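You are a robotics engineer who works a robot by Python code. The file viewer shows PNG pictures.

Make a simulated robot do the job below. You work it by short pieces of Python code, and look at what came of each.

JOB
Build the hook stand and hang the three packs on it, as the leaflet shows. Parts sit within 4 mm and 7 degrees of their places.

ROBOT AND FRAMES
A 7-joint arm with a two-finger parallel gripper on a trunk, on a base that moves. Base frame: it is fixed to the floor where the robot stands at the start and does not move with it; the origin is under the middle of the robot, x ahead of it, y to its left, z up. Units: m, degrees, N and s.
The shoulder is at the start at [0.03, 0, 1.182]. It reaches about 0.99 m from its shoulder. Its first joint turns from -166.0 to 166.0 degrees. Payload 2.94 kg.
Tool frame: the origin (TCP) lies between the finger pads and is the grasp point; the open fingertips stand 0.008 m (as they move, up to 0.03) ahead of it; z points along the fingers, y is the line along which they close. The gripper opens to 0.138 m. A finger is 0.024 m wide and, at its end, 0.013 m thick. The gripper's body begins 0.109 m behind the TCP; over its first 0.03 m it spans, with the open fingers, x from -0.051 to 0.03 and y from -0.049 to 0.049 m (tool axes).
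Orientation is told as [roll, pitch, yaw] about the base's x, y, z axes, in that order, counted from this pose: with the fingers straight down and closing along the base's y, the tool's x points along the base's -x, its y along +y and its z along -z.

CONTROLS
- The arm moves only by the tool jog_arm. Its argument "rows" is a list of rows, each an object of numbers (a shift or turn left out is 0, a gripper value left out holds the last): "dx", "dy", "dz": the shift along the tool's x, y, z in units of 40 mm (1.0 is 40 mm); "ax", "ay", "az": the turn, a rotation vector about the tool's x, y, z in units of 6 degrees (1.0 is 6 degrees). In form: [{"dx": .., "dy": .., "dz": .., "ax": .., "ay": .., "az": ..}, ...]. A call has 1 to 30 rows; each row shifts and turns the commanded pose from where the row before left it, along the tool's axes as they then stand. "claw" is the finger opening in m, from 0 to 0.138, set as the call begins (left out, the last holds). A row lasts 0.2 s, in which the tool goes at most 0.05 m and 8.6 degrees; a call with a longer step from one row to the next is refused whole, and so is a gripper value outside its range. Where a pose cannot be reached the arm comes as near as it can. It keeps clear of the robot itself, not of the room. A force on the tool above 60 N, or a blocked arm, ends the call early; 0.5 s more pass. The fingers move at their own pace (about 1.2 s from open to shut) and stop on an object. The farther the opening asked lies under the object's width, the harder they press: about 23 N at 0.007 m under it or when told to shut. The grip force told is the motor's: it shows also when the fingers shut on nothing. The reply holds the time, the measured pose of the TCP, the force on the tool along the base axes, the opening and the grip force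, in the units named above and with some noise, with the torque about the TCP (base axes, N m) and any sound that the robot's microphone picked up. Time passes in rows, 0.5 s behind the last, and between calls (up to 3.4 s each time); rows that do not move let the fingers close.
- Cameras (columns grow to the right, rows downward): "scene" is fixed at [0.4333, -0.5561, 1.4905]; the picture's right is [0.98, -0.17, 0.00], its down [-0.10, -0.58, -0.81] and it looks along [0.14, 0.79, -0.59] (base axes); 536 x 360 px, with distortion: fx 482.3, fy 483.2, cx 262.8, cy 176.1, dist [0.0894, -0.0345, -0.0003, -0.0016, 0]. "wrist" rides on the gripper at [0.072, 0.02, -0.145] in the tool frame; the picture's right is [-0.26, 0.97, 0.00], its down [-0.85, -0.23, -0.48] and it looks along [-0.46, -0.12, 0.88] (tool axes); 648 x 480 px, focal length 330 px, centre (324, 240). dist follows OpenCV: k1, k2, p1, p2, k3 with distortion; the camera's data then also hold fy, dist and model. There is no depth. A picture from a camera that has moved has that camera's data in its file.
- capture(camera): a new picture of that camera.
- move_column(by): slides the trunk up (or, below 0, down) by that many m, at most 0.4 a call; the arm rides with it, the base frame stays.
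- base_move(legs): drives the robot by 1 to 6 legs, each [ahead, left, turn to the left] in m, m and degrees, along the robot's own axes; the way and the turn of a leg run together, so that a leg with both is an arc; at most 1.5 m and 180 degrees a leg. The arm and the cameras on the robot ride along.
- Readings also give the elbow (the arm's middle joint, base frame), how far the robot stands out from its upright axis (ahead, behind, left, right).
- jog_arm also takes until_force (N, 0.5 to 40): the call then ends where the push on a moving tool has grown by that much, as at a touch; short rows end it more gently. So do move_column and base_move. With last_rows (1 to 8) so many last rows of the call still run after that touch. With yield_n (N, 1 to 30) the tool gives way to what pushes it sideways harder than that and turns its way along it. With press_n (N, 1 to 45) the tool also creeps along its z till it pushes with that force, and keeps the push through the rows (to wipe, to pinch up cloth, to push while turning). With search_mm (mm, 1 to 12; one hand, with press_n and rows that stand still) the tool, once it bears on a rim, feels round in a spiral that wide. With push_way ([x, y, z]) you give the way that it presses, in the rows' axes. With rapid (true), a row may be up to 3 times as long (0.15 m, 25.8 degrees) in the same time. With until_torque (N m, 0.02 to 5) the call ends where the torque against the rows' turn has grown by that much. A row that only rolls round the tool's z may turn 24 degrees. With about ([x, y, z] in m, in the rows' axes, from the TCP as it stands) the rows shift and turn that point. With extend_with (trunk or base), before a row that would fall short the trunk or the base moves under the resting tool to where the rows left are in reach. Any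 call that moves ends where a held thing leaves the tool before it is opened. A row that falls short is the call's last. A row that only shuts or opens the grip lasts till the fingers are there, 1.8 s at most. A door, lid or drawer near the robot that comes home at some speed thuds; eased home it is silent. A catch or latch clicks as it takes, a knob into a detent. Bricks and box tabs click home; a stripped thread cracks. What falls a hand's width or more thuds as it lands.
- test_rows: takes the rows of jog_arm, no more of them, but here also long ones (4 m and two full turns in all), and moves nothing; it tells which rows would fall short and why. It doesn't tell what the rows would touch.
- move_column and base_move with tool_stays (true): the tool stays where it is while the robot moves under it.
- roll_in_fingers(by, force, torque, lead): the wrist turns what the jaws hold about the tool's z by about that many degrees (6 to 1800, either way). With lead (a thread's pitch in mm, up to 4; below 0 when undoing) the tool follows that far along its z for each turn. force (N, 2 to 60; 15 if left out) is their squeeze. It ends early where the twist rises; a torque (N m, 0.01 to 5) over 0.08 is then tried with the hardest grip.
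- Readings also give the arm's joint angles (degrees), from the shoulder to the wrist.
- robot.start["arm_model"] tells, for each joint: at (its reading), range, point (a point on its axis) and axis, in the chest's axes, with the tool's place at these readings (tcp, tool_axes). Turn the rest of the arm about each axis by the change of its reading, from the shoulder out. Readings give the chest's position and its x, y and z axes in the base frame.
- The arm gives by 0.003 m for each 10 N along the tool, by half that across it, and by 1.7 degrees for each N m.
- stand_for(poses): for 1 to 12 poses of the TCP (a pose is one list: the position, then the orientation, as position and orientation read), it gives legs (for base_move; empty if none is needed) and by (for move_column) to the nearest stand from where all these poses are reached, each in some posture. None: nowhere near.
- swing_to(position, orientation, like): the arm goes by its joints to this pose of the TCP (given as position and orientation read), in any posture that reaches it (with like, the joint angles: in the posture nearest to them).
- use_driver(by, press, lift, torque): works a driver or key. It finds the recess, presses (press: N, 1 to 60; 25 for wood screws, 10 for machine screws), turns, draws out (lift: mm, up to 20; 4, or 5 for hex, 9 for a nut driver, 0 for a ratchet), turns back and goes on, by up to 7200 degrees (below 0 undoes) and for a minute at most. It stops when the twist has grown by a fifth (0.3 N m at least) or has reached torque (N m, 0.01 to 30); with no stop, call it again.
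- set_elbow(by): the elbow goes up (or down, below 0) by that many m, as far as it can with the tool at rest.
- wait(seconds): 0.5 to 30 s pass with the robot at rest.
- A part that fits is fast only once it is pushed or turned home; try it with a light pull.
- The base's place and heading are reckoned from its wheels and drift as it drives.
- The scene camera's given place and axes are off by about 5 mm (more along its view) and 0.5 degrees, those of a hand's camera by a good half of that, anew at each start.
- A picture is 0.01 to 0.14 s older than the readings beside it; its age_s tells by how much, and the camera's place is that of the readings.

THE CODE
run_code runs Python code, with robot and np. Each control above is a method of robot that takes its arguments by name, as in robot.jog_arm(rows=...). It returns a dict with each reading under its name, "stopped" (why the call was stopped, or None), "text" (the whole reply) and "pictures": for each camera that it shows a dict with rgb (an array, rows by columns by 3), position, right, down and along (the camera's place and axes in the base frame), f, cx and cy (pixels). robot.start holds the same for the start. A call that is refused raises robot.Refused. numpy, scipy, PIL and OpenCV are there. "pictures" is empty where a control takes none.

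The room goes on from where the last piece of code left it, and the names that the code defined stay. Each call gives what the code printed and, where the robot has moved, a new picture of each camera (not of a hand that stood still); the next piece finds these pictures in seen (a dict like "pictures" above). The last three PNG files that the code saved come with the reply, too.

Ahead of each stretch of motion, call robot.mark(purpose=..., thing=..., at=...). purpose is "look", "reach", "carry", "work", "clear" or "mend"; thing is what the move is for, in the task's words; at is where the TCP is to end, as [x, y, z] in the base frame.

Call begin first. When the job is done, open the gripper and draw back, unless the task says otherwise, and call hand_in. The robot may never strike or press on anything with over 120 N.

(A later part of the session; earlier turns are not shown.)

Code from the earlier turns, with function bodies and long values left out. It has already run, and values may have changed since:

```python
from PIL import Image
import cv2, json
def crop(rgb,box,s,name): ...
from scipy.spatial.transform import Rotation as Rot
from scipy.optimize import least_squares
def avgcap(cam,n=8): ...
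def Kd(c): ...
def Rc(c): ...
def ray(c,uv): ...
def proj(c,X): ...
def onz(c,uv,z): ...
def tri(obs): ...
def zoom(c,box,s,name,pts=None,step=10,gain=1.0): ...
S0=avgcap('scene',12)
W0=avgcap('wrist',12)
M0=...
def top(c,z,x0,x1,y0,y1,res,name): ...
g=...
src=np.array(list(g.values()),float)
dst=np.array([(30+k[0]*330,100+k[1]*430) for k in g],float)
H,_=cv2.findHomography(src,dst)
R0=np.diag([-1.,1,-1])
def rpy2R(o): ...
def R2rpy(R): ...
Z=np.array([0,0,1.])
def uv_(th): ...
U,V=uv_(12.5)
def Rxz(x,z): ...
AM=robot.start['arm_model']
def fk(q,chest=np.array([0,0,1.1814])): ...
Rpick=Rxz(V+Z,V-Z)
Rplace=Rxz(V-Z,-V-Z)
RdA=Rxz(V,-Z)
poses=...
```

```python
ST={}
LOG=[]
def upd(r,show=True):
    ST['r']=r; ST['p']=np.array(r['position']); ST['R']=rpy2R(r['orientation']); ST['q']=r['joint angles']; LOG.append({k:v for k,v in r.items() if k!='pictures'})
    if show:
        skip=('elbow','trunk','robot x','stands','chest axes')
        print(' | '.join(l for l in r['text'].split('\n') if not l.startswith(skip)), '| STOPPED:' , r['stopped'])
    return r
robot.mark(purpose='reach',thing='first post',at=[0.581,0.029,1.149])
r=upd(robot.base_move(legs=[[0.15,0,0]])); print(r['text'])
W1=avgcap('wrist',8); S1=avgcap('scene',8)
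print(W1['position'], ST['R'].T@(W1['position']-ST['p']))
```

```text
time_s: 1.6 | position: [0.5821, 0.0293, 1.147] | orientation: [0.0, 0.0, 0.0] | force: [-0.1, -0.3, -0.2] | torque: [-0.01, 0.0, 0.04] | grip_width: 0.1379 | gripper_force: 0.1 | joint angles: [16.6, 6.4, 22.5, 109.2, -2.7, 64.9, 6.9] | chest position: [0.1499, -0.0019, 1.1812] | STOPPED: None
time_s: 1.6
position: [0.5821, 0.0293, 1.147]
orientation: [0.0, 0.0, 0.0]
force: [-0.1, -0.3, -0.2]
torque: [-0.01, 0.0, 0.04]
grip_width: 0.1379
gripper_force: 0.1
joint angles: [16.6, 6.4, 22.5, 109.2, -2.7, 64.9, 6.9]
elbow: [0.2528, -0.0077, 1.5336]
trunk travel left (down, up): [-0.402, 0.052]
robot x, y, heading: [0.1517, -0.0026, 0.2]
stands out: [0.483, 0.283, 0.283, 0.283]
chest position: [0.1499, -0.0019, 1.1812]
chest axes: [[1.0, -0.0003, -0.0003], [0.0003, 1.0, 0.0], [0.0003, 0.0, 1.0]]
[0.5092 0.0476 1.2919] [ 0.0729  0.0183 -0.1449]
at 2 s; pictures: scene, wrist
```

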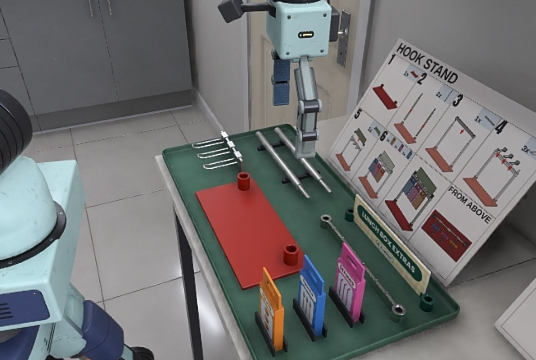

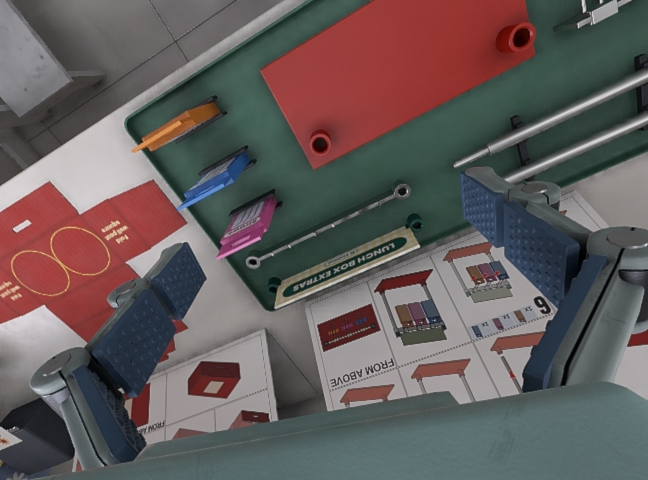

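```python
for i in range(3):
    p=robot.capture(camera='wrist')['pictures']['wrist']; print(p['position'],p['right'],p['along'])
CT=np.array([0.072,0.02,-0.145])
RCT=Rc(W0)@np.array(AM['tool_axes']).T   # rows: camera axes in the tool frame
u_,s_,vt_=np.linalg.svd(RCT);RCT=u_@vt_
print(RCT)
def toolpose(c):
    R=Rc(c).T@RCT; u_,s_,vt_=np.linalg.svd(R);R=u_@vt_
    return np.array(c['position'])-R@CT,R
def now(): return toolpose(robot.capture(camera='wrist')['pictures']['wrist'])
print(now())
zoom(W1,(440,0,648,200),5,'a.png')
zoom(W1,(230,50,440,320),4.5,'b.png')
zoom(W1,(120,80,290,275),6,'c.png')
```

```text
[0.5092 0.0476 1.2919] [0.262  0.9651 0.0009] [ 0.4599 -0.124  -0.8793]
[0.5092 0.0476 1.2919] [0.262  0.9651 0.0009] [ 0.4599 -0.124  -0.8793]
[0.5092 0.0476 1.2919] [0.262  0.9651 0.0009] [ 0.4599 -0.124  -0.8793]
[[-0.2618  0.9651  0.0001]
 [-0.8488 -0.2302 -0.4759]
 [-0.4593 -0.1246  0.8795]]
(array([0.5813, 0.0277, 1.1469]), array([[-1.    ,  0.0002,  0.0007],
       [ 0.0002,  1.    ,  0.0008],
       [-0.0007,  0.0008, -1.    ]]))
at 2 s; pictures: a.png, b.png, c.png
```

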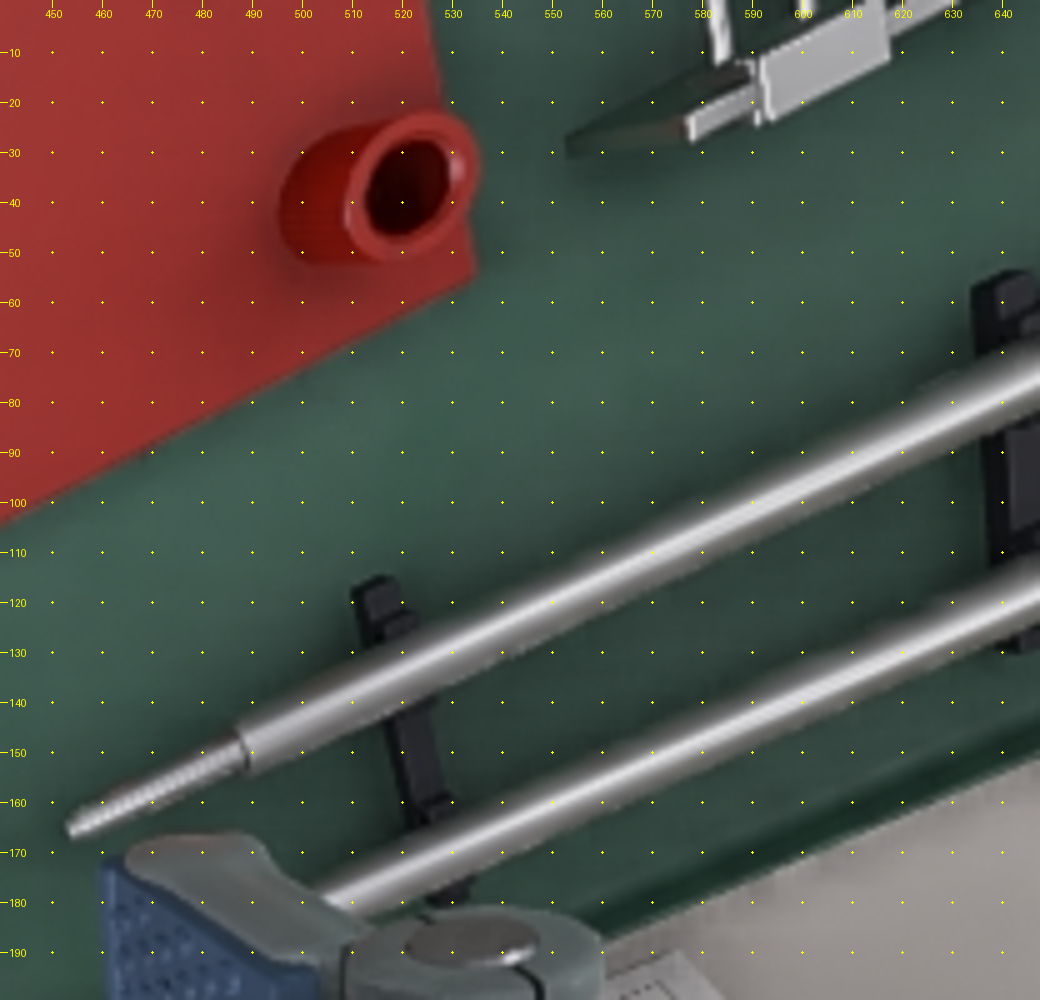

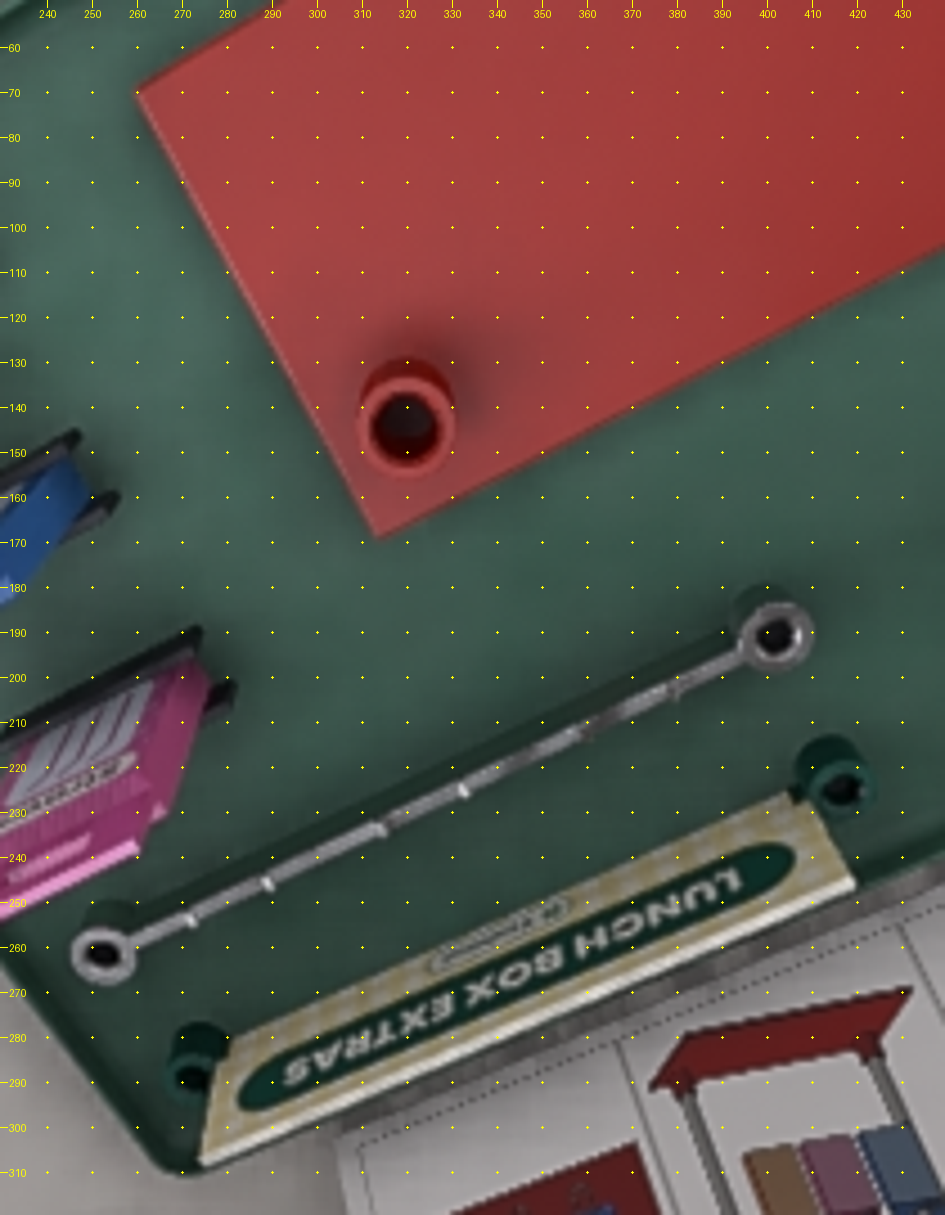

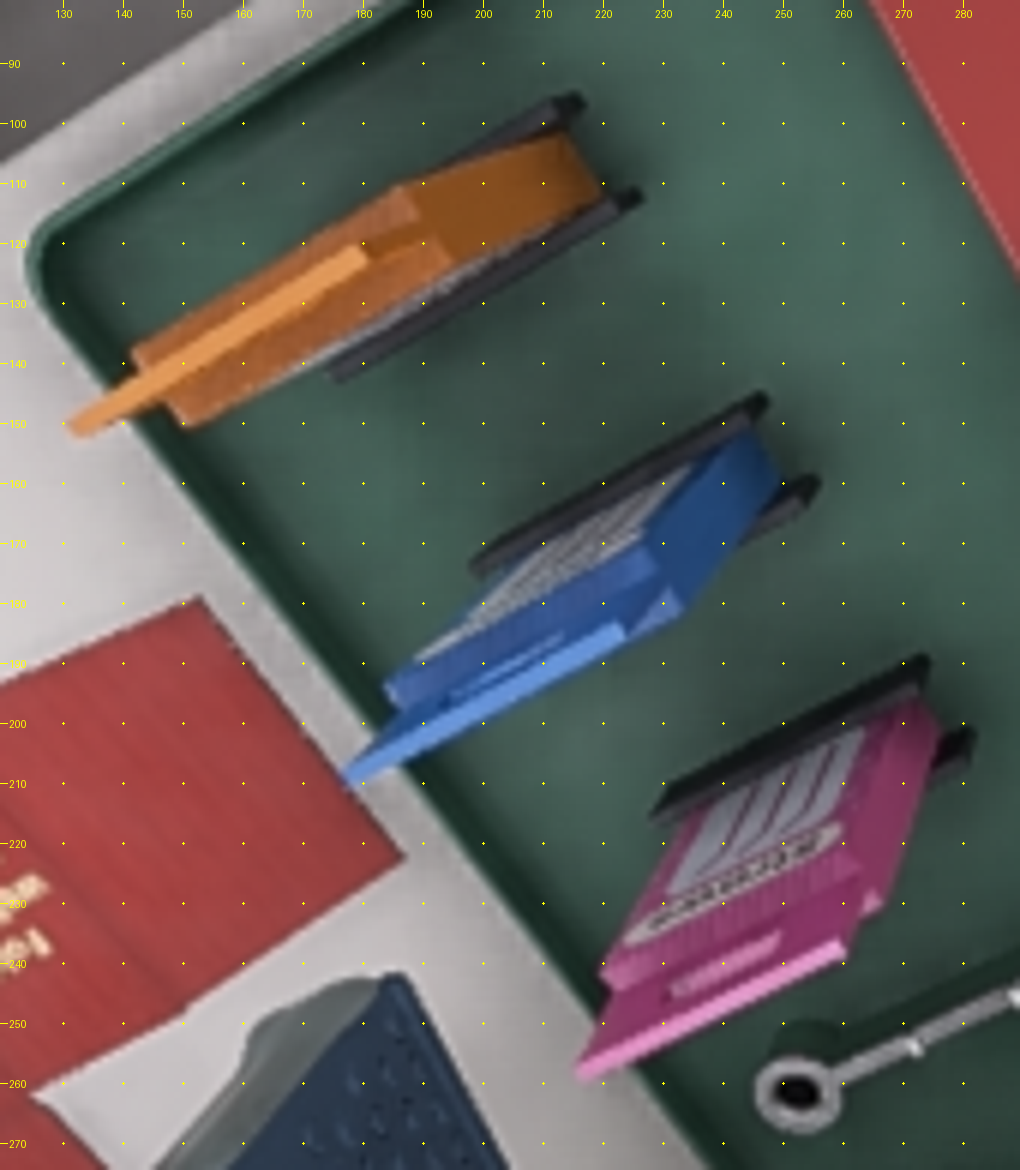

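```python
VIEWS={'S':S0,'W0':W0,'W1':W1}
OBS={}
def add(view,**kw):
    for k,uv in kw.items(): OBS.setdefault(k,{})[view]=np.array(uv,float)
for k,(a,b) in M0.items(): add('S',**{k:a}); add('W0',**{k:b})
add('W1',sockL=(521.6,36.6),sockR=(319.8,144.3),plNR=(259.3,69.8),plFR=(313.3,169.3),plFL=(535,55.5),barL=(402.2,190.6),barR=(252.6,261.7),hdrL=(417,224.4),hdrTR=(274.2,307.5),hdrTL=(419.3,245.7),tip1=(453,165),sh1=(488.3,149.8),
    orTL=(180.3,122),orTR=(131.3,151),blTL=(223.3,184.5),blTR=(177,209.6),pkTL=(260,237.6),pkTR=(215.5,258.5),rackend=(577.2,25.6))
add('S',barR=(398.3,309.3),plFL=(252.5,178),sh1=(297.5,184),hdrTL=(356,193.5))
add('W0',plFR=(341,264),sh1=(492.5,250.8),hdrTL=(432.3,332))
def cam_corr(c,kind,par):
    c=dict(c)
    if kind=='S':
        Rn=Rot.from_rotvec(par[3:6]).as_matrix()@Rc(c).T; pos=c['position']+par[0:3]
    else:
        p,R=toolpose(c)
        Rn=R@Rot.from_rotvec(par[9:12]).as_matrix()@RCT.T; pos=p+R@(CT+par[6:9])
        if kind=='W0':
            Q=Rot.from_rotvec([0,0,par[14]]).as_matrix(); Rn=Q@Rn; pos=Q@pos+[par[12],par[13],0]
    c['position']=pos;c['right'],c['down'],c['along']=Rn.T
    return c
def kind(n): return 'S' if n.startswith('S') else ('W0' if n=='W0' else 'W')
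SIG=np.r_[[.005,.007,.006],[np.radians(.5)]*3,[.003]*3,[np.radians(.3)]*3,.002,.002,np.radians(.2)]
PAR=np.zeros(15); PT={}
EXTRA=[]
def BA(show=True):
    global PAR
    names=[k for k in OBS if len(OBS[k])>=2]
    x0=np.r_[PAR,np.concatenate([tri([(VIEWS[v],uv) for v,uv in OBS[k].items()])[0] for k in names])]
    def res(x):
        X=x[15:].reshape(-1,3);out=[x[:15]/SIG]
        for v in VIEWS:
            idx=[i for i,k in enumerate(names) if v in OBS[k]]
            if not idx: continue
            c=cam_corr(VIEWS[v],kind(v),x[:15])
            out.append(((proj(c,X[idx])-np.array([OBS[names[i]][v] for i in idx]))/0.5).ravel())
        D=dict(zip(names,X))
        for f in EXTRA: out.append(np.atleast_1d(f(x[:15],D)))
        return np.concatenate(out)
    s=least_squares(res,x0,loss='soft_l1',f_scale=2,x_scale=0.001)
    PAR=s.x[:15]; PT.update(dict(zip(names,s.x[15:].reshape(-1,3))))
    cov=np.linalg.inv(s.jac.T@s.jac); sd=np.sqrt(np.diag(cov))
    print('scene',PAR[:3]*1e3,np.degrees(PAR[3:6]),'hand',PAR[6:9]*1e3,np.degrees(PAR[9:12]),'sd',sd[6:9]*1e3,'odo',PAR[12:14]*1e3,np.degrees(PAR[14]),'cost',s.cost)
    if show:
        for k in names:
            if show is True or k in show: print(k,PT[k],'uvz',np.round([PT[k]@U*1e3,PT[k]@V*1e3,PT[k][2]*1e3],1),{v:np.round(proj(C(v),PT[k])[0]-uv,1).tolist() for v,uv in OBS[k].items()})
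def C(v): return cam_corr(VIEWS[v],kind(v),PAR)
BA()
```

```text
scene [-1.1674  1.0885  3.5694] [-0.0375 -0.3288 -0.3006] hand [-0.4174 -0.2015  0.867 ] [-0.112   0.0709 -0.0637] sd [2.7005 2.8941 2.845 ] odo [ 0.2603 -1.5947] -0.02484696264608767 cost 27.529478395995092
sockL [0.5402 0.2467 0.9008] uvz [580.8 123.9 900.8] {'S': [-0.3, 0.2], 'W0': [0.2, 0.2], 'W1': [-0.1, 0.0]}
sockR [0.5896 0.0214 0.9024] uvz [ 580.3 -106.7  902.4] {'S': [0.1, -0.1], 'W0': [0.2, -0.3], 'W1': [-0.2, 0.1]}
plNL [0.4389 0.2494 0.8697] uvz [482.4 148.5 869.7] {'S': [0.0, -0.0], 'W0': [-0.0, -0.0]}
plNR [ 0.4986 -0.024   0.873 ] uvz [ 481.6 -131.3  873. ] {'S': [-0.0, -0.1], 'W0': [-0.1, -0.2], 'W1': [0.0, 0.2]}
barL [0.6782 0.1075 0.8843] uvz [685.4 -41.8 884.3] {'S': [-0.1, -0.0], 'W0': [0.3, -0.2], 'W1': [-0.3, 0.2]}
hdrR [ 0.7812 -0.1061  0.8865] uvz [ 739.8 -272.6  886.5] {'S': [-0.1, 0.1], 'W0': [0.1, 0.1]}
hdrL [0.7317 0.1196 0.8848] uvz [740.2 -41.6 884.8] {'S': [-0.2, -0.0], 'W0': [0.3, -0.2], 'W1': [-0.2, 0.3]}
hdrTR [ 0.7799 -0.0955  0.9348] uvz [ 740.7 -262.1  934.8] {'S': [-0.2, 0.1], 'W0': [-0.1, -0.0], 'W1': [0.2, 0.3]}
tip1 [0.6615 0.1743 0.8847] uvz [683.5  27.  884.7] {'S': [-0.1, -0.2], 'W0': [-0.2, -0.3], 'W1': [0.1, 0.3]}
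tip2 [0.7113 0.1855 0.8836] uvz [734.6  27.1 883.6] {'S': [0.1, -0.1], 'W0': [-0.0, -0.1]}
orTL [ 0.5218 -0.0871  0.9839] uvz [ 490.6 -198.   983.9] {'S': [0.2, -0.1], 'W0': [0.3, -0.2], 'W1': [-0.2, 0.0]}
orTR [ 0.5334 -0.1402  0.984 ] uvz [ 490.4 -252.3  984. ] {'S': [-0.5, 0.2], 'W0': [-2.9, 1.3], 'W1': [1.9, -0.4]}
blTL [ 0.5856 -0.0735  0.9836] uvz [ 555.8 -198.5  983.6] {'S': [-0.0, -0.2], 'W0': [-0.1, -0.4], 'W1': [0.0, 0.3]}
blTR [ 0.5966 -0.1276  0.9859] uvz [ 554.8 -253.7  985.9] {'S': [0.0, 0.2], 'W0': [0.3, 0.4], 'W1': [-0.2, -0.3]}
pkTL [ 0.6492 -0.0595  0.984 ] uvz [ 621.  -198.6  984. ] {'S': [0.3, -0.3], 'W0': [0.0, -0.4], 'W1': [-0.2, 0.0]}
pkTR [ 0.6601 -0.1145  0.9852] uvz [ 619.7 -254.7  985.2] {'S': [0.0, 0.1], 'W0': [0.2, 0.1], 'W1': [-0.1, -0.1]}
hk1 [0.539  0.3225 0.9045] uvz [596.  198.2 904.5] {'S': [-0.1, 0.1], 'W0': [0.0, 0.1]}
hk2 [0.5293 0.3667 0.9043] uvz [596.1 243.4 904.3] {'S': [-0.0, 0.0], 'W0': [0.0, 0.0]}
hk1tip [0.4631 0.3049 0.8934] uvz [518.1 197.4 893.4] {'S': [-0.3, 0.2], 'W0': [0.1, 0.1]}
rackend [0.5448 0.2998 0.9018] uvz [596.8 174.8 901.8] {'S': [0.4, 0.1], 'W0': [-0.4, 0.0], 'W1': [0.3, -0.2]}
plFR [0.6231 0.0035 0.876 ] uvz [ 609.1 -131.5  876. ] {'W1': [-0.1, 0.0], 'W0': [0.1, -0.0]}
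plFL [0.5654 0.2781 0.8682] uvz [612.2 149.2 868.2] {'W1': [-0.0, -0.0], 'S': [0.0, -0.0]}
barR [ 0.7281 -0.1176  0.8857] uvz [ 685.4 -272.4  885.7] {'W1': [-0.0, -0.1], 'S': [0.1, -0.1]}
hdrTL [0.7344 0.1098 0.934 ] uvz [740.7 -51.8 934. ] {'W1': [-0.3, -0.1], 'S': [0.2, -0.1], 'W0': [0.3, -0.1]}
sh1 [0.652  0.217  0.8863] uvz [683.5  70.7 886.3] {'W1': [0.2, -0.7], 'S': [0.8, 0.0], 'W0': [-0.3, 0.3]}
at 2 s; pictures: none, as the robot has not moved
```

```python
from scipy.spatial.transform import Slerp
def W_(u,v,z): return (U*u+V*v+Z*z)/1e3
def T_(p): p=np.asarray(p); return np.round(np.array([p@U,p@V,p[...,2]]).T*1e3,1)
def mkrows(wps,v=0.2,w=38,blend=0.04,start=None,ramp=0.4):
    p0,R0_=start if start is not None else now()
    Ps=[p0]+[np.array(p,float) for p,_ in wps]; Rs=[R0_]
    for _,R in wps: Rs.append(Rs[-1] if R is None else R)
    dur=[max(np.linalg.norm(Ps[i+1]-Ps[i])/v,np.degrees(Rot.from_matrix(Rs[i].T@Rs[i+1]).magnitude())/w,1e-4) for i in range(len(wps))]
    ts=np.r_[0,np.cumsum(dur)]; sl=Slerp(ts,Rot.from_matrix(Rs)); Ps=np.array(Ps)
    def lin(t):
        t=min(max(t,0),ts[-1]); return np.array([np.interp(t,ts,Ps[:,k]) for k in range(3)]),sl(t)
    bl=blend if np.ndim(blend) else [blend]*len(wps)
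    def at(t):
        for i in range(1,len(ts)-1):
            h=min(bl[i-1]/v,dur[i-1]/2,dur[i]/2)
            if h>0 and abs(t-ts[i])<h:
                s=(t-ts[i]+h)/(2*h); (a,Ra),(b,Rb),(c,Rc_)=lin(ts[i]-h),lin(ts[i]),lin(ts[i]+h)
                rv=(1-s)**2*(Rb.inv()*Ra).as_rotvec()+s*s*(Rb.inv()*Rc_).as_rotvec()
                return (1-s)**2*a+2*s*(1-s)*b+s*s*c,Rb*Rot.from_rotvec(rv)
        return lin(t)
    L=ts[-1]; ta=min(ramp,max(L,0.1)); n=max(1,int(np.ceil((L+ta)/0.2))); Tt=n*0.2; ta=min(ta,Tt/2); vv=L/(Tt-ta)
    def s_(t): return vv*t*t/(2*ta) if t<ta else (L-vv*(Tt-t)**2/(2*ta) if t>Tt-ta else vv*(t-ta/2))
    rows=[];p,R=p0,R0_
    for k in range(1,n+1):
        pn,Rn=at(s_(k*0.2));Rn=Rn.as_matrix()
        d=R.T@(pn-p)/0.04;a=np.degrees(Rot.from_matrix(R.T@Rn).as_rotvec())/6
        rows.append(dict(zip(('dx','dy','dz','ax','ay','az'),map(float,np.r_[d,a]))));p,R=pn,Rn
    return rows
def where():
    p,R=now(); print('tcp uvz',T_(p),'rpy',np.round(R2rpy(R),2)); return p,R
def go(wps,v=0.2,w=38,blend=0.04,tail=0,**kw):
    rows=mkrows(wps,v,w,blend)+[{'dx':0}]*tail
    r=upd(robot.jog_arm(rows=rows,**kw)); p,R=where()
    print('   miss',T_(p-np.array(wps[-1][0])),'rows',len(rows)); return r
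def test(wps,**k):
    rows=mkrows(wps,**k); print(len(rows),robot.test_rows(rows=rows)['text'])
def mark(purpose,thing,at): robot.mark(purpose=purpose,thing=thing,at=[round(float(x),4) for x in at])
G1=W_(683.5,177,884)
pre=G1-Rpick[:,2]*0.019-Rpick[:,2]*0.05+Z*0.025
print(T_(pre))
test([(pre,Rpick)])
```

```text
[683.5 128.2 957.8]
14 every row is in reach
at 2 s; pictures: scene, wrist
```

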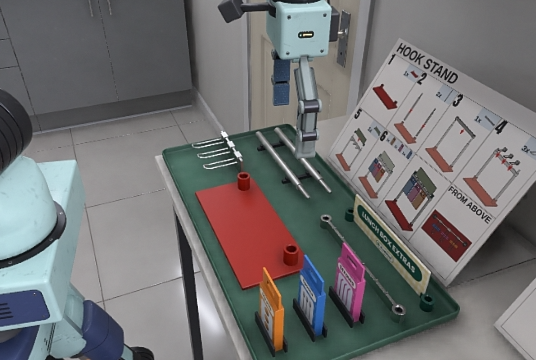

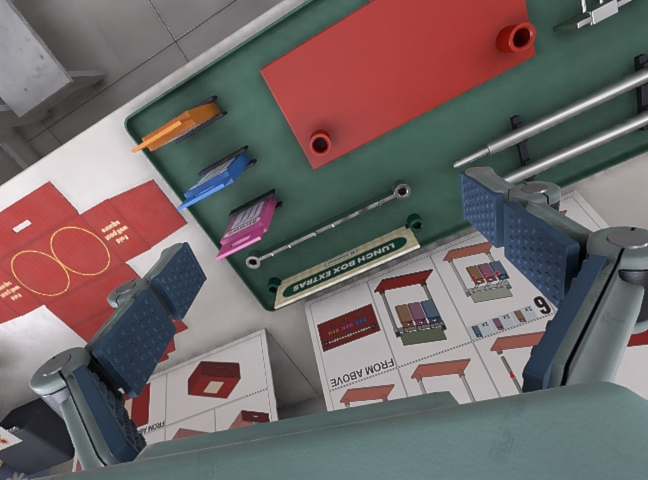

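```python
mark('reach','first post',pre)
go([(pre,Rpick)],claw=0.04)
VIEWS['W2']=avgcap('wrist',6); S2=avgcap('scene',6)
```

```text
time_s: 4.8 | position: [0.6412, 0.2746, 0.9575] | orientation: [-0.1, 44.9, -77.4] | force: [0.1, 1.2, -0.3] | torque: [0.01, -0.01, -0.01] | grip_width: 0.04 | gripper_force: 0.0 | joint angles: [8.0, 47.5, 24.2, 99.5, 39.4, 46.0, 56.3] | joints allow a turn about the tool's z of: [130.0, -300.0] | chest position: [0.1503, -0.0018, 1.1812] | STOPPED: None
tcp uvz [684.7 128.7 957.5] rpy [ -0.08  44.76 -77.36]
   miss [ 1.2  0.4 -0.3] rows 14
at 5 s; pictures: scene, wrist
```

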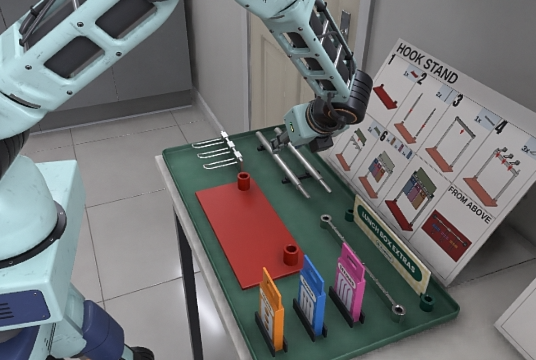

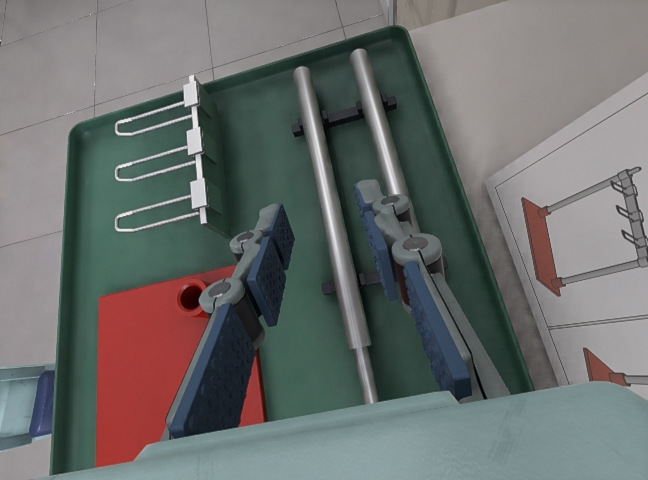

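```python
W2=VIEWS['W2']
zoom(W2,(90,60,250,330),4.5,'a.png')
zoom(W2,(225,165,445,365),5.5,'b.png',gain=1.4)
zoom(W2,(280,20,420,150),7,'c.png',gain=1.2)
```

```text
at 5 s; pictures: a.png, b.png, c.png
```

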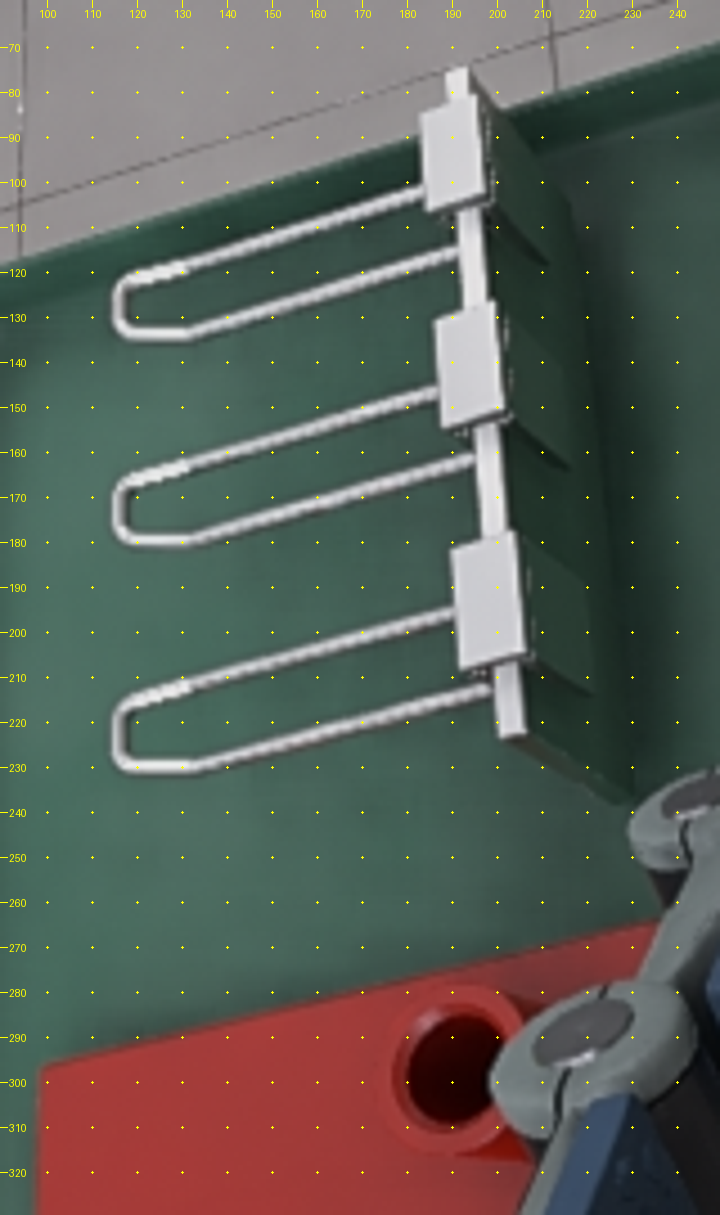

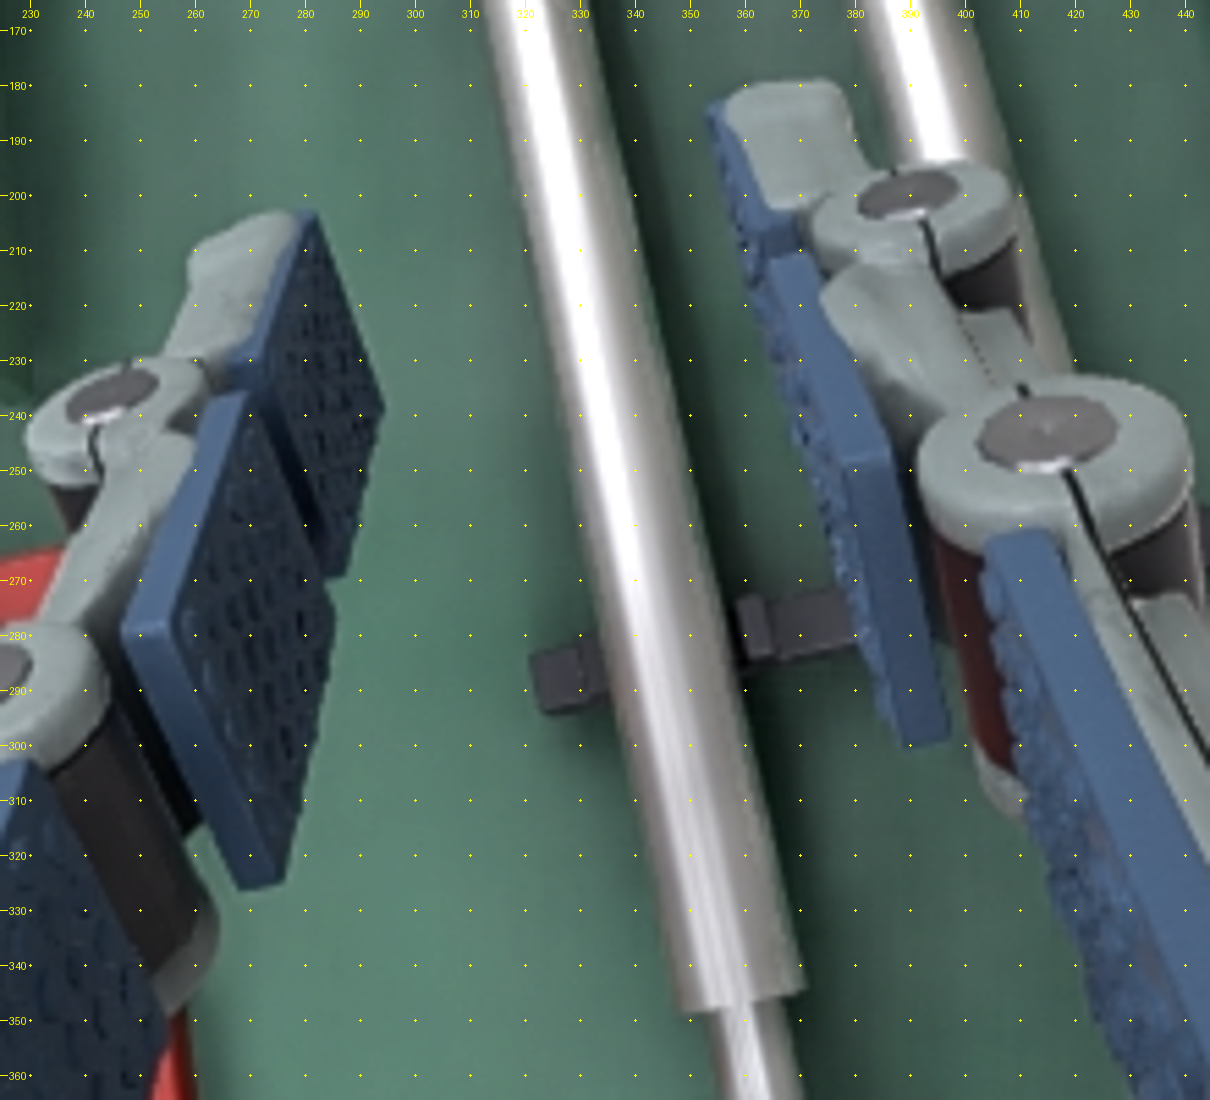

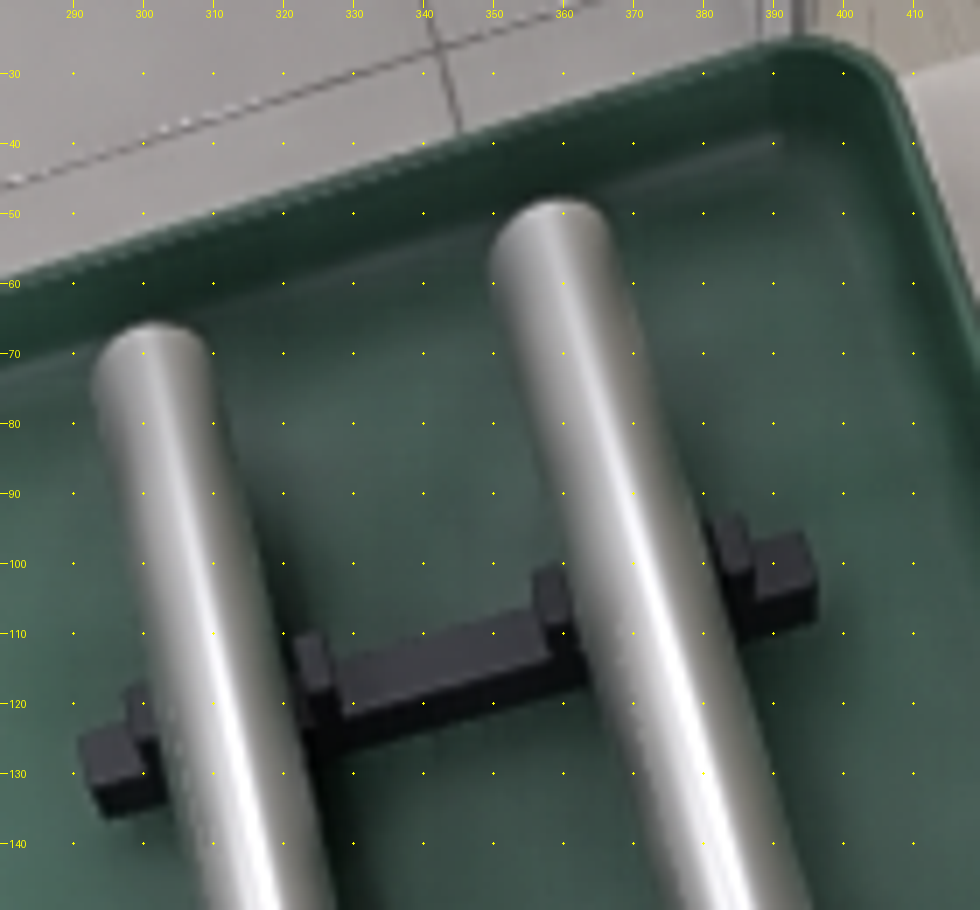

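```python
del OBS['orTR']['W0']
add('W2',hk1=(197.8,193),hk2=(194,140.7),hk3=(190.5,93.5),plNL=(97.8,296.8),sockL=(190.8,297.3),rackend=(203.4,223),hk1tip=(116,222.5),sh1=(359.8,346.5),end1=(301,71.5),end2=(358,54.5))
add('S',hk3=(223.8,134),end1=(257.5,133),end2=(276.3,129))
BA()
def toolray(uv):
    v=np.array([(uv[0]-324)/330.1,(uv[1]-240)/330.1,1]); v=Rot.from_rotvec(PAR[9:12]).as_matrix()@RCT.T@v
    return CT+PAR[6:9],v
def tool_on(uv,ax,val):
    o,v=toolray(uv); return (o+v*(val-o[ax])/v[ax])*1e3
for uv,y in [((282,203),-.02),((294.5,239),-.02),((353,185),.02),((460,171.5),.069),((463,218),.069),((187,242),-.069),((271,231),-.02),((287.5,269),-.02)]:
    print(uv,tool_on(uv,1,y),tool_on(uv,0,0.012))
```

```text
scene [1.786  0.7453 2.2496] [ 0.2059 -0.0827 -0.3   ] hand [-1.7727 -0.9323  0.0094] [-0.2689  0.2172 -0.0704] sd [1.3663 1.634  2.3954] odo [ 0.966  -0.6094] -0.10517001186412543 cost 14.952357601517129
sockL [0.5404 0.2459 0.9043] uvz [580.8 123.1 904.3] {'S': [-0.2, 0.4], 'W0': [0.2, 0.2], 'W1': [-0.1, 0.1], 'W2': [-0.1, -0.1]}
sockR [0.5897 0.022  0.9046] uvz [ 580.4 -106.2  904.6] {'S': [0.1, -0.1], 'W0': [0.1, -0.2], 'W1': [-0.2, 0.1]}
plNL [0.4391 0.2478 0.8758] uvz [482.3 146.9 875.8] {'S': [-0.0, -0.4], 'W0': [0.0, -0.1], 'W2': [0.1, 0.2]}
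plNR [ 0.4989 -0.0231  0.8753] uvz [ 482.1 -130.5  875.3] {'S': [0.1, -0.1], 'W0': [-0.3, -0.2], 'W1': [0.1, 0.1]}
barL [0.6778 0.1077 0.8867] uvz [685.  -41.6 886.7] {'S': [-0.1, -0.0], 'W0': [0.3, -0.1], 'W1': [-0.3, 0.2]}
hdrR [ 0.7805 -0.1052  0.8874] uvz [ 739.3 -271.6  887.4] {'S': [-0.1, 0.1], 'W0': [0.1, 0.1]}
hdrL [0.7311 0.1197 0.887 ] uvz [739.6 -41.4 887. ] {'S': [-0.2, 0.0], 'W0': [0.3, -0.2], 'W1': [-0.3, 0.3]}
hdrTR [ 0.7794 -0.0948  0.9356] uvz [ 740.4 -261.3  935.6] {'S': [-0.2, 0.2], 'W0': [-0.1, 0.0], 'W1': [0.2, 0.2]}
tip1 [0.661  0.174  0.8876] uvz [683.   26.8 887.6] {'S': [-0.1, -0.2], 'W0': [-0.2, -0.3], 'W1': [0.1, 0.3]}
tip2 [0.7106 0.1851 0.8863] uvz [733.8  26.9 886.3] {'S': [0.0, -0.0], 'W0': [-0.0, -0.0]}
orTL [ 0.5223 -0.0864  0.9854] uvz [ 491.2 -197.4  985.4] {'S': [0.2, -0.1], 'W0': [0.1, -0.1], 'W1': [-0.1, -0.0]}
orTR [ 0.5338 -0.1405  0.9868] uvz [ 490.8 -252.7  986.8] {'S': [-0.4, 0.1], 'W1': [0.0, 0.2]}
blTL [ 0.5859 -0.0728  0.9849] uvz [ 556.3 -197.9  984.9] {'S': [-0.1, -0.2], 'W0': [-0.3, -0.3], 'W1': [0.1, 0.2]}
blTR [ 0.5969 -0.1269  0.9869] uvz [ 555.3 -253.   986.9] {'S': [-0.0, 0.2], 'W0': [0.2, 0.5], 'W1': [-0.0, -0.4]}
pkTL [ 0.6494 -0.0589  0.9852] uvz [ 621.2 -198.1  985.2] {'S': [0.3, -0.3], 'W0': [-0.0, -0.3], 'W1': [-0.1, -0.0]}
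pkTR [ 0.6603 -0.1138  0.9861] uvz [ 620.  -254.   986.1] {'S': [-0.0, 0.1], 'W0': [0.1, 0.2], 'W1': [-0.0, -0.1]}
hk1 [0.5385 0.3198 0.91  ] uvz [595.  195.7 910. ] {'S': [-0.2, -0.0], 'W0': [-0.1, 0.1], 'W2': [0.0, -0.1]}
hk2 [0.529  0.3635 0.9098] uvz [595.1 240.4 909.8] {'S': [-0.1, 0.1], 'W0': [-0.3, 0.1], 'W2': [-0.1, -0.3]}
hk1tip [0.4636 0.3035 0.8982] uvz [518.4 196.  898.2] {'S': [-0.1, 0.2], 'W0': [0.2, 0.1], 'W2': [0.0, 0.1]}
rackend [0.5445 0.2976 0.9072] uvz [596.  172.7 907.2] {'S': [0.3, -0.1], 'W0': [-0.4, 0.3], 'W1': [0.4, -0.5], 'W2': [0.2, 0.1]}
plFR [0.6231 0.0041 0.8778] uvz [ 609.2 -130.9  877.8] {'W1': [-0.0, 0.0], 'W0': [0.1, -0.0]}
plFL [0.5653 0.277  0.8725] uvz [611.8 148.1 872.5] {'W1': [-0.0, -0.0], 'S': [0.1, -0.0]}
barR [ 0.7276 -0.1166  0.8868] uvz [ 685.1 -271.4  886.8] {'W1': [-0.1, -0.2], 'S': [0.2, -0.1]}
hdrTL [0.7339 0.1098 0.9358] uvz [740.3 -51.7 935.8] {'W1': [-0.3, -0.1], 'S': [0.1, -0.1], 'W0': [0.3, -0.0]}
sh1 [0.6531 0.2176 0.887 ] uvz [684.7  71.1 887. ] {'W1': [0.4, -0.1], 'S': [1.3, 0.6], 'W0': [-0.1, 0.2], 'W2': [-0.2, -0.0]}
hk3 [0.52   0.4064 0.9103] uvz [595.6 284.2 910.3] {'W2': [-0.1, -0.1], 'S': [0.2, 0.3]}
end1 [0.6037 0.4368 0.8872] uvz [684.  295.8 887.2] {'W2': [0.0, 0.0], 'S': [-0.1, -0.1]}
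end2 [0.6518 0.4463 0.888 ] uvz [732.9 294.7 888. ] {'W2': [0.1, 0.1], 'S': [-0.3, -0.2]}
(282, 203) [ 11.2146 -20.      23.4897] [ 12.     -19.48    21.2474]
(294.5, 239) [-11.5539 -20.      22.9714] [ 12.      -8.748  -25.4036]
(353, 185) [-21.3787  20.     115.8396] [12.     19.6603 20.8002]
(460, 171.5) [10.9427 69.      4.9194] [12.     68.1095  2.246 ]
(463, 218) [-13.9425  69.       5.7556] [ 12.      53.61   -40.7069]
(187, 242) [ 10.6619 -69.       3.5384] [ 12.     -67.0217   0.2019]
(271, 231) [ 13.3596 -20.     -14.797 ] [ 12.     -20.934  -11.6845]
(287.5, 269) [ -9.1706 -20.     -12.0149] [ 12.      -9.583  -47.4714]
at 5 s; pictures: none, as the robot has not moved
```

```python
G1=W_(684,175,887); LG=0.0205
g=G1-Rpick[:,2]*LG
mark('reach','first post',g)
go([(g,Rpick)],v=0.1)
upd(robot.jog_arm(rows=[{'dx':0}],claw=0.0)); pg,Rg=where()
Wg=avgcap('wrist',4)
```

```text
time_s: 6.4 | position: [0.6325, 0.3046, 0.9027] | orientation: [-0.2, 44.9, -77.8] | force: [-0.7, 0.4, -0.2] | torque: [-0.03, 0.01, 0.01] | grip_width: 0.04 | gripper_force: 0.1 | joint angles: [6.5, 55.2, 26.8, 98.7, 39.4, 38.3, 54.5] | joints allow a turn about the tool's z of: [130.0, -300.0] | chest position: [0.1503, -0.002, 1.1815] | STOPPED: None
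tcp uvz [681.7 160.5 902.4] rpy [ -0.16  44.9  -77.85]
   miss [-2.3  0.   0.9] rows 6
time_s: 7.2 | position: [0.6343, 0.3053, 0.902] | orientation: [0.3, 45.1, -77.6] | force: [2.5, 0.6, 1.0] | mean force: [1.11, 0.33, 0.11] | torque: [0.03, -0.02, -0.06] | grip_width: 0.0158 | gripper_force: 22.6 | joint angles: [6.8, 55.3, 27.0, 98.7, 39.6, 38.1, 54.1] | joints allow a turn about the tool's z of: [130.0, -300.0] | chest position: [0.1506, -0.0018, 1.1826] | STOPPED: None
tcp uvz [683.  160.5 902.5] rpy [  0.12  45.16 -77.74]
at 7 s; pictures: scene, wrist
```

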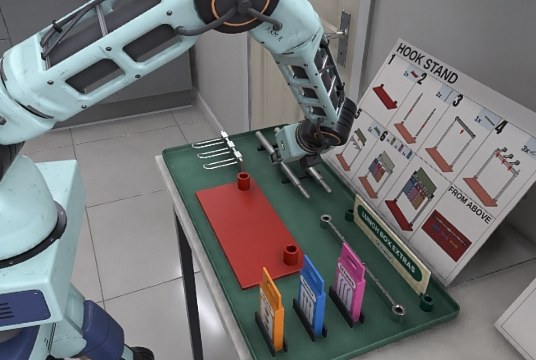

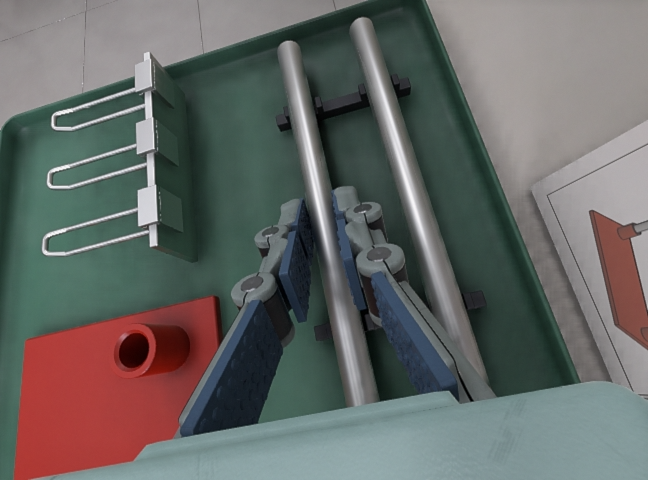

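```python
VIEWS['W3']=Wg
zoom(Wg,(10,280,230,400),5.5,'a.png',gain=1.3)
zoom(Wg,(30,40,210,275),4.8,'b.png',gain=1.3)
zoom(Wg,(250,10,410,300),4,'c.png',gain=1.3)
```

```text
at 7 s; pictures: a.png, b.png, c.png
```

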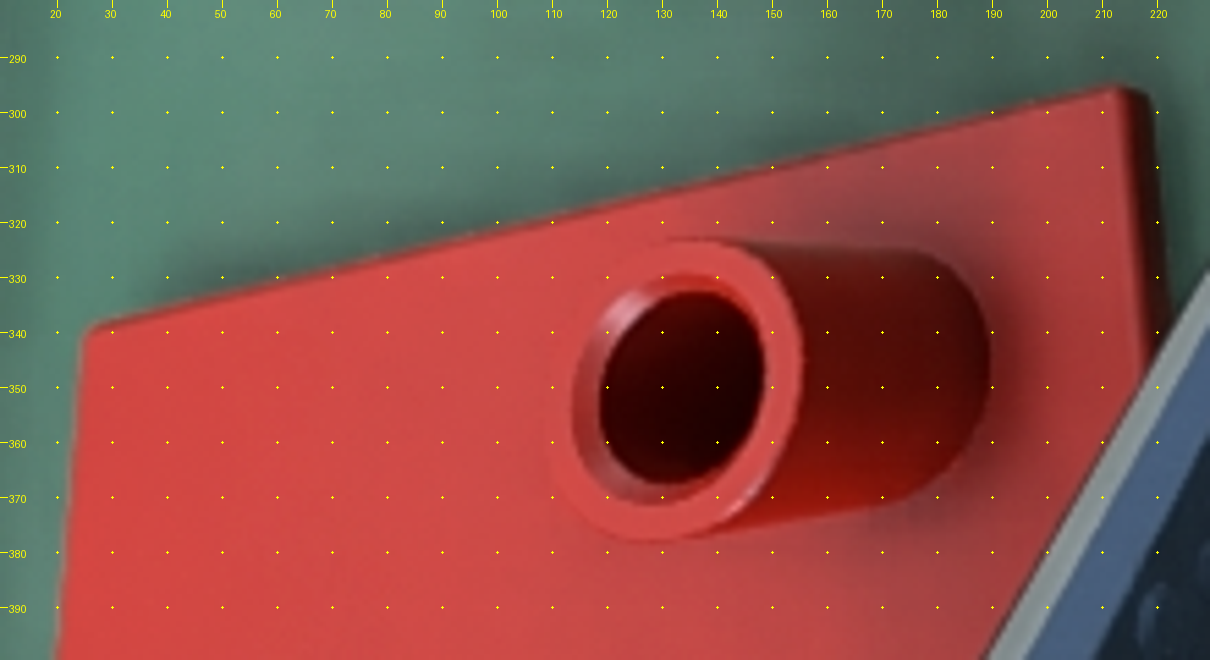

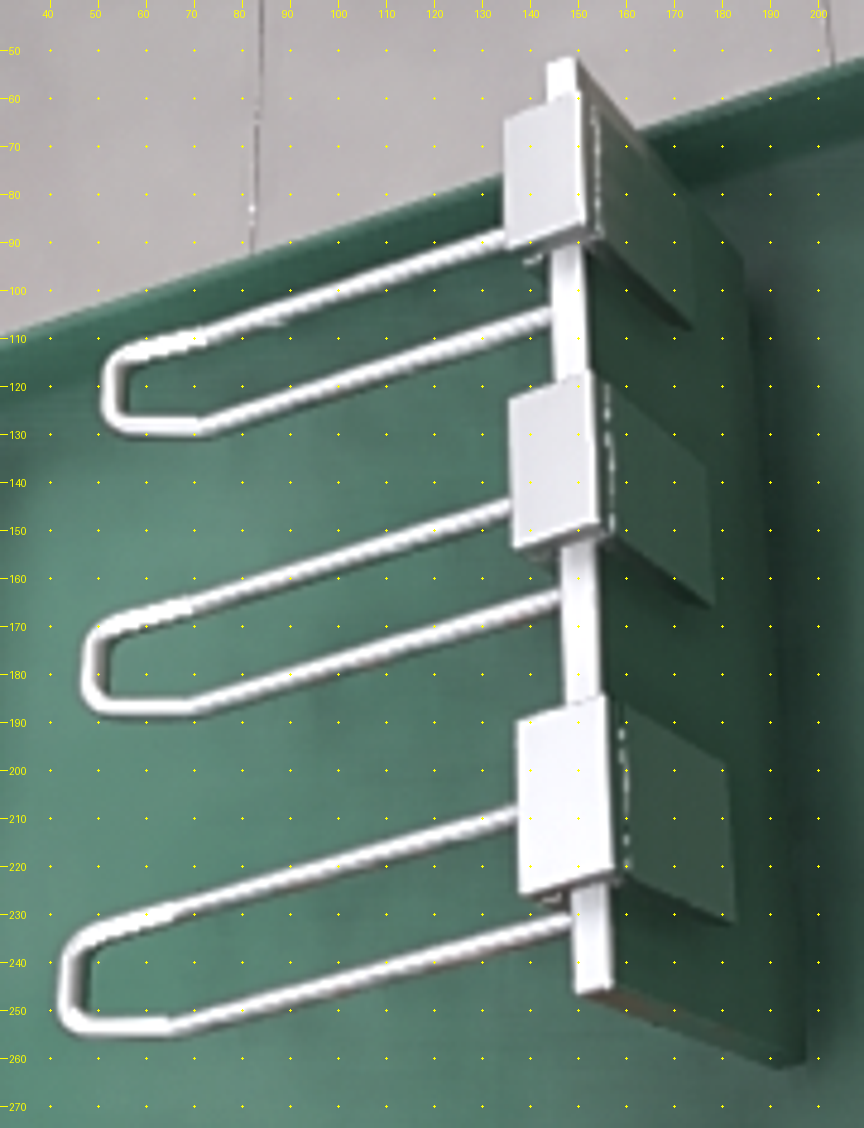

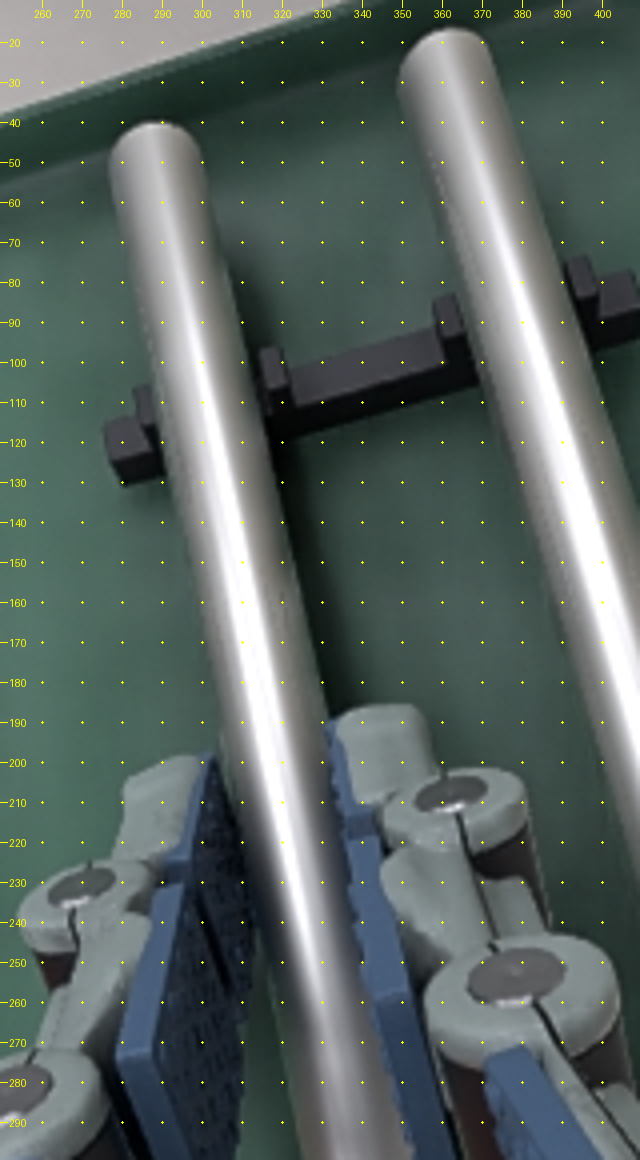

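```python
add('W3',sockL=(131.5,350),plNL=(24.5,339),plFL=(213.5,294.8),hk1=(147,205.5),hk2=(144.8,135.5),hk3=(142.8,75.7),rackend=(153.4,246),hk1tip=(44.6,244),end1=(288,48.5),end2=(360.7,25))
BA(show=['sockL','sockR','plNL','plFL','hk1','hk2','hk3','end1','end2','hk1tip'])
Rpick=Rxz(V+Z,V-Z)
# the post in the tool frame
e_t=Rg.T@(PT['end1']-pg); d_t=Rg.T@V; print(e_t*1e3,d_t)
def align(R,a_t,a_w):
    a=R@a_t; a=a/np.linalg.norm(a); ax=np.cross(a,a_w); s=np.linalg.norm(ax)
    return R if s<1e-9 else Rot.from_rotvec(ax/s*np.arctan2(s,a@a_w)).as_matrix()@R
def slerp(A,B,t): return Slerp([0,1],Rot.from_matrix([A,B]))(t).as_matrix()
Rp=align(Rplace,np.array([d_t[0],0,d_t[2]]),-Z)
tgt=PT['sockR']+Z*0.014-Rp@(e_t*[1,0,1])
wps=[(pg+Z*0.06,Rg),((pg+tgt)/2*[1,1,0]+Z*1.075,slerp(Rg,Rp,0.55)),(tgt+Z*0.03,Rp),(tgt,Rp)]
print(T_(tgt)); test(wps)
```

```text
scene [3.8137 5.2517 4.5515] [-0.0007  0.0861 -0.3791] hand [-4.0149  1.1565 -1.6331] [0.1132 0.4598 0.089 ] sd [1.2499 1.5392 2.4821] odo [ 1.8047 -0.1435] -0.11837641617584818 cost 31.77327707502949
sockL [0.5415 0.2442 0.9061] uvz [581.5 121.3 906.1] {'S': [-0.1, 0.4], 'W0': [0.3, 0.2], 'W1': [-0.3, 0.2], 'W2': [-1.0, -0.8], 'W3': [0.4, 0.3]}
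sockR [0.59   0.0213 0.9072] uvz [ 580.6 -106.9  907.2] {'S': [0.1, -0.1], 'W0': [0.1, -0.2], 'W1': [-0.2, 0.1]}
plNL [0.4405 0.2462 0.878 ] uvz [483.4 145.  878. ] {'S': [0.0, -0.3], 'W0': [-0.1, -0.2], 'W2': [0.1, -0.7], 'W3': [0.0, 0.6]}
hk1 [0.5398 0.3174 0.9115] uvz [595.7 193.1 911.5] {'S': [-0.1, 0.1], 'W0': [-0.2, 0.1], 'W2': [-0.2, -0.1], 'W3': [0.1, -0.1]}
hk2 [0.5302 0.3607 0.9117] uvz [595.7 237.4 911.7] {'S': [-0.0, 0.1], 'W0': [-0.0, 0.1], 'W2': [-0.4, -0.1], 'W3': [0.2, 0.0]}
hk1tip [0.4651 0.3013 0.9002] uvz [519.3 193.4 900.2] {'S': [-0.0, 0.3], 'W0': [0.0, 0.1], 'W2': [0.0, -0.1], 'W3': [-0.0, 0.1]}
plFL [0.5652 0.274  0.8772] uvz [611.1 145.2 877.2] {'W1': [0.5, -0.8], 'S': [-0.3, -0.7], 'W3': [0.5, 0.6]}
hk3 [0.5212 0.4029 0.9126] uvz [596.1 280.6 912.6] {'W2': [-0.4, 0.4], 'S': [0.2, 0.2], 'W3': [0.3, -0.3]}
end1 [0.6041 0.4341 0.8884] uvz [683.8 293.1 888.4] {'W2': [-0.2, 0.4], 'S': [-0.3, -0.1], 'W3': [0.2, -0.3]}
end2 [0.6519 0.4443 0.8886] uvz [732.6 292.7 888.6] {'W2': [-0.3, 0.2], 'S': [-0.5, -0.2], 'W3': [0.4, -0.1]}
[ 83.53    -0.0247 103.9084] [ 0.7051 -0.0056  0.709 ]
[ 580.6  -92.8 1053.8]
17 every row is in reach
at 7 s; pictures: scene, wrist
```

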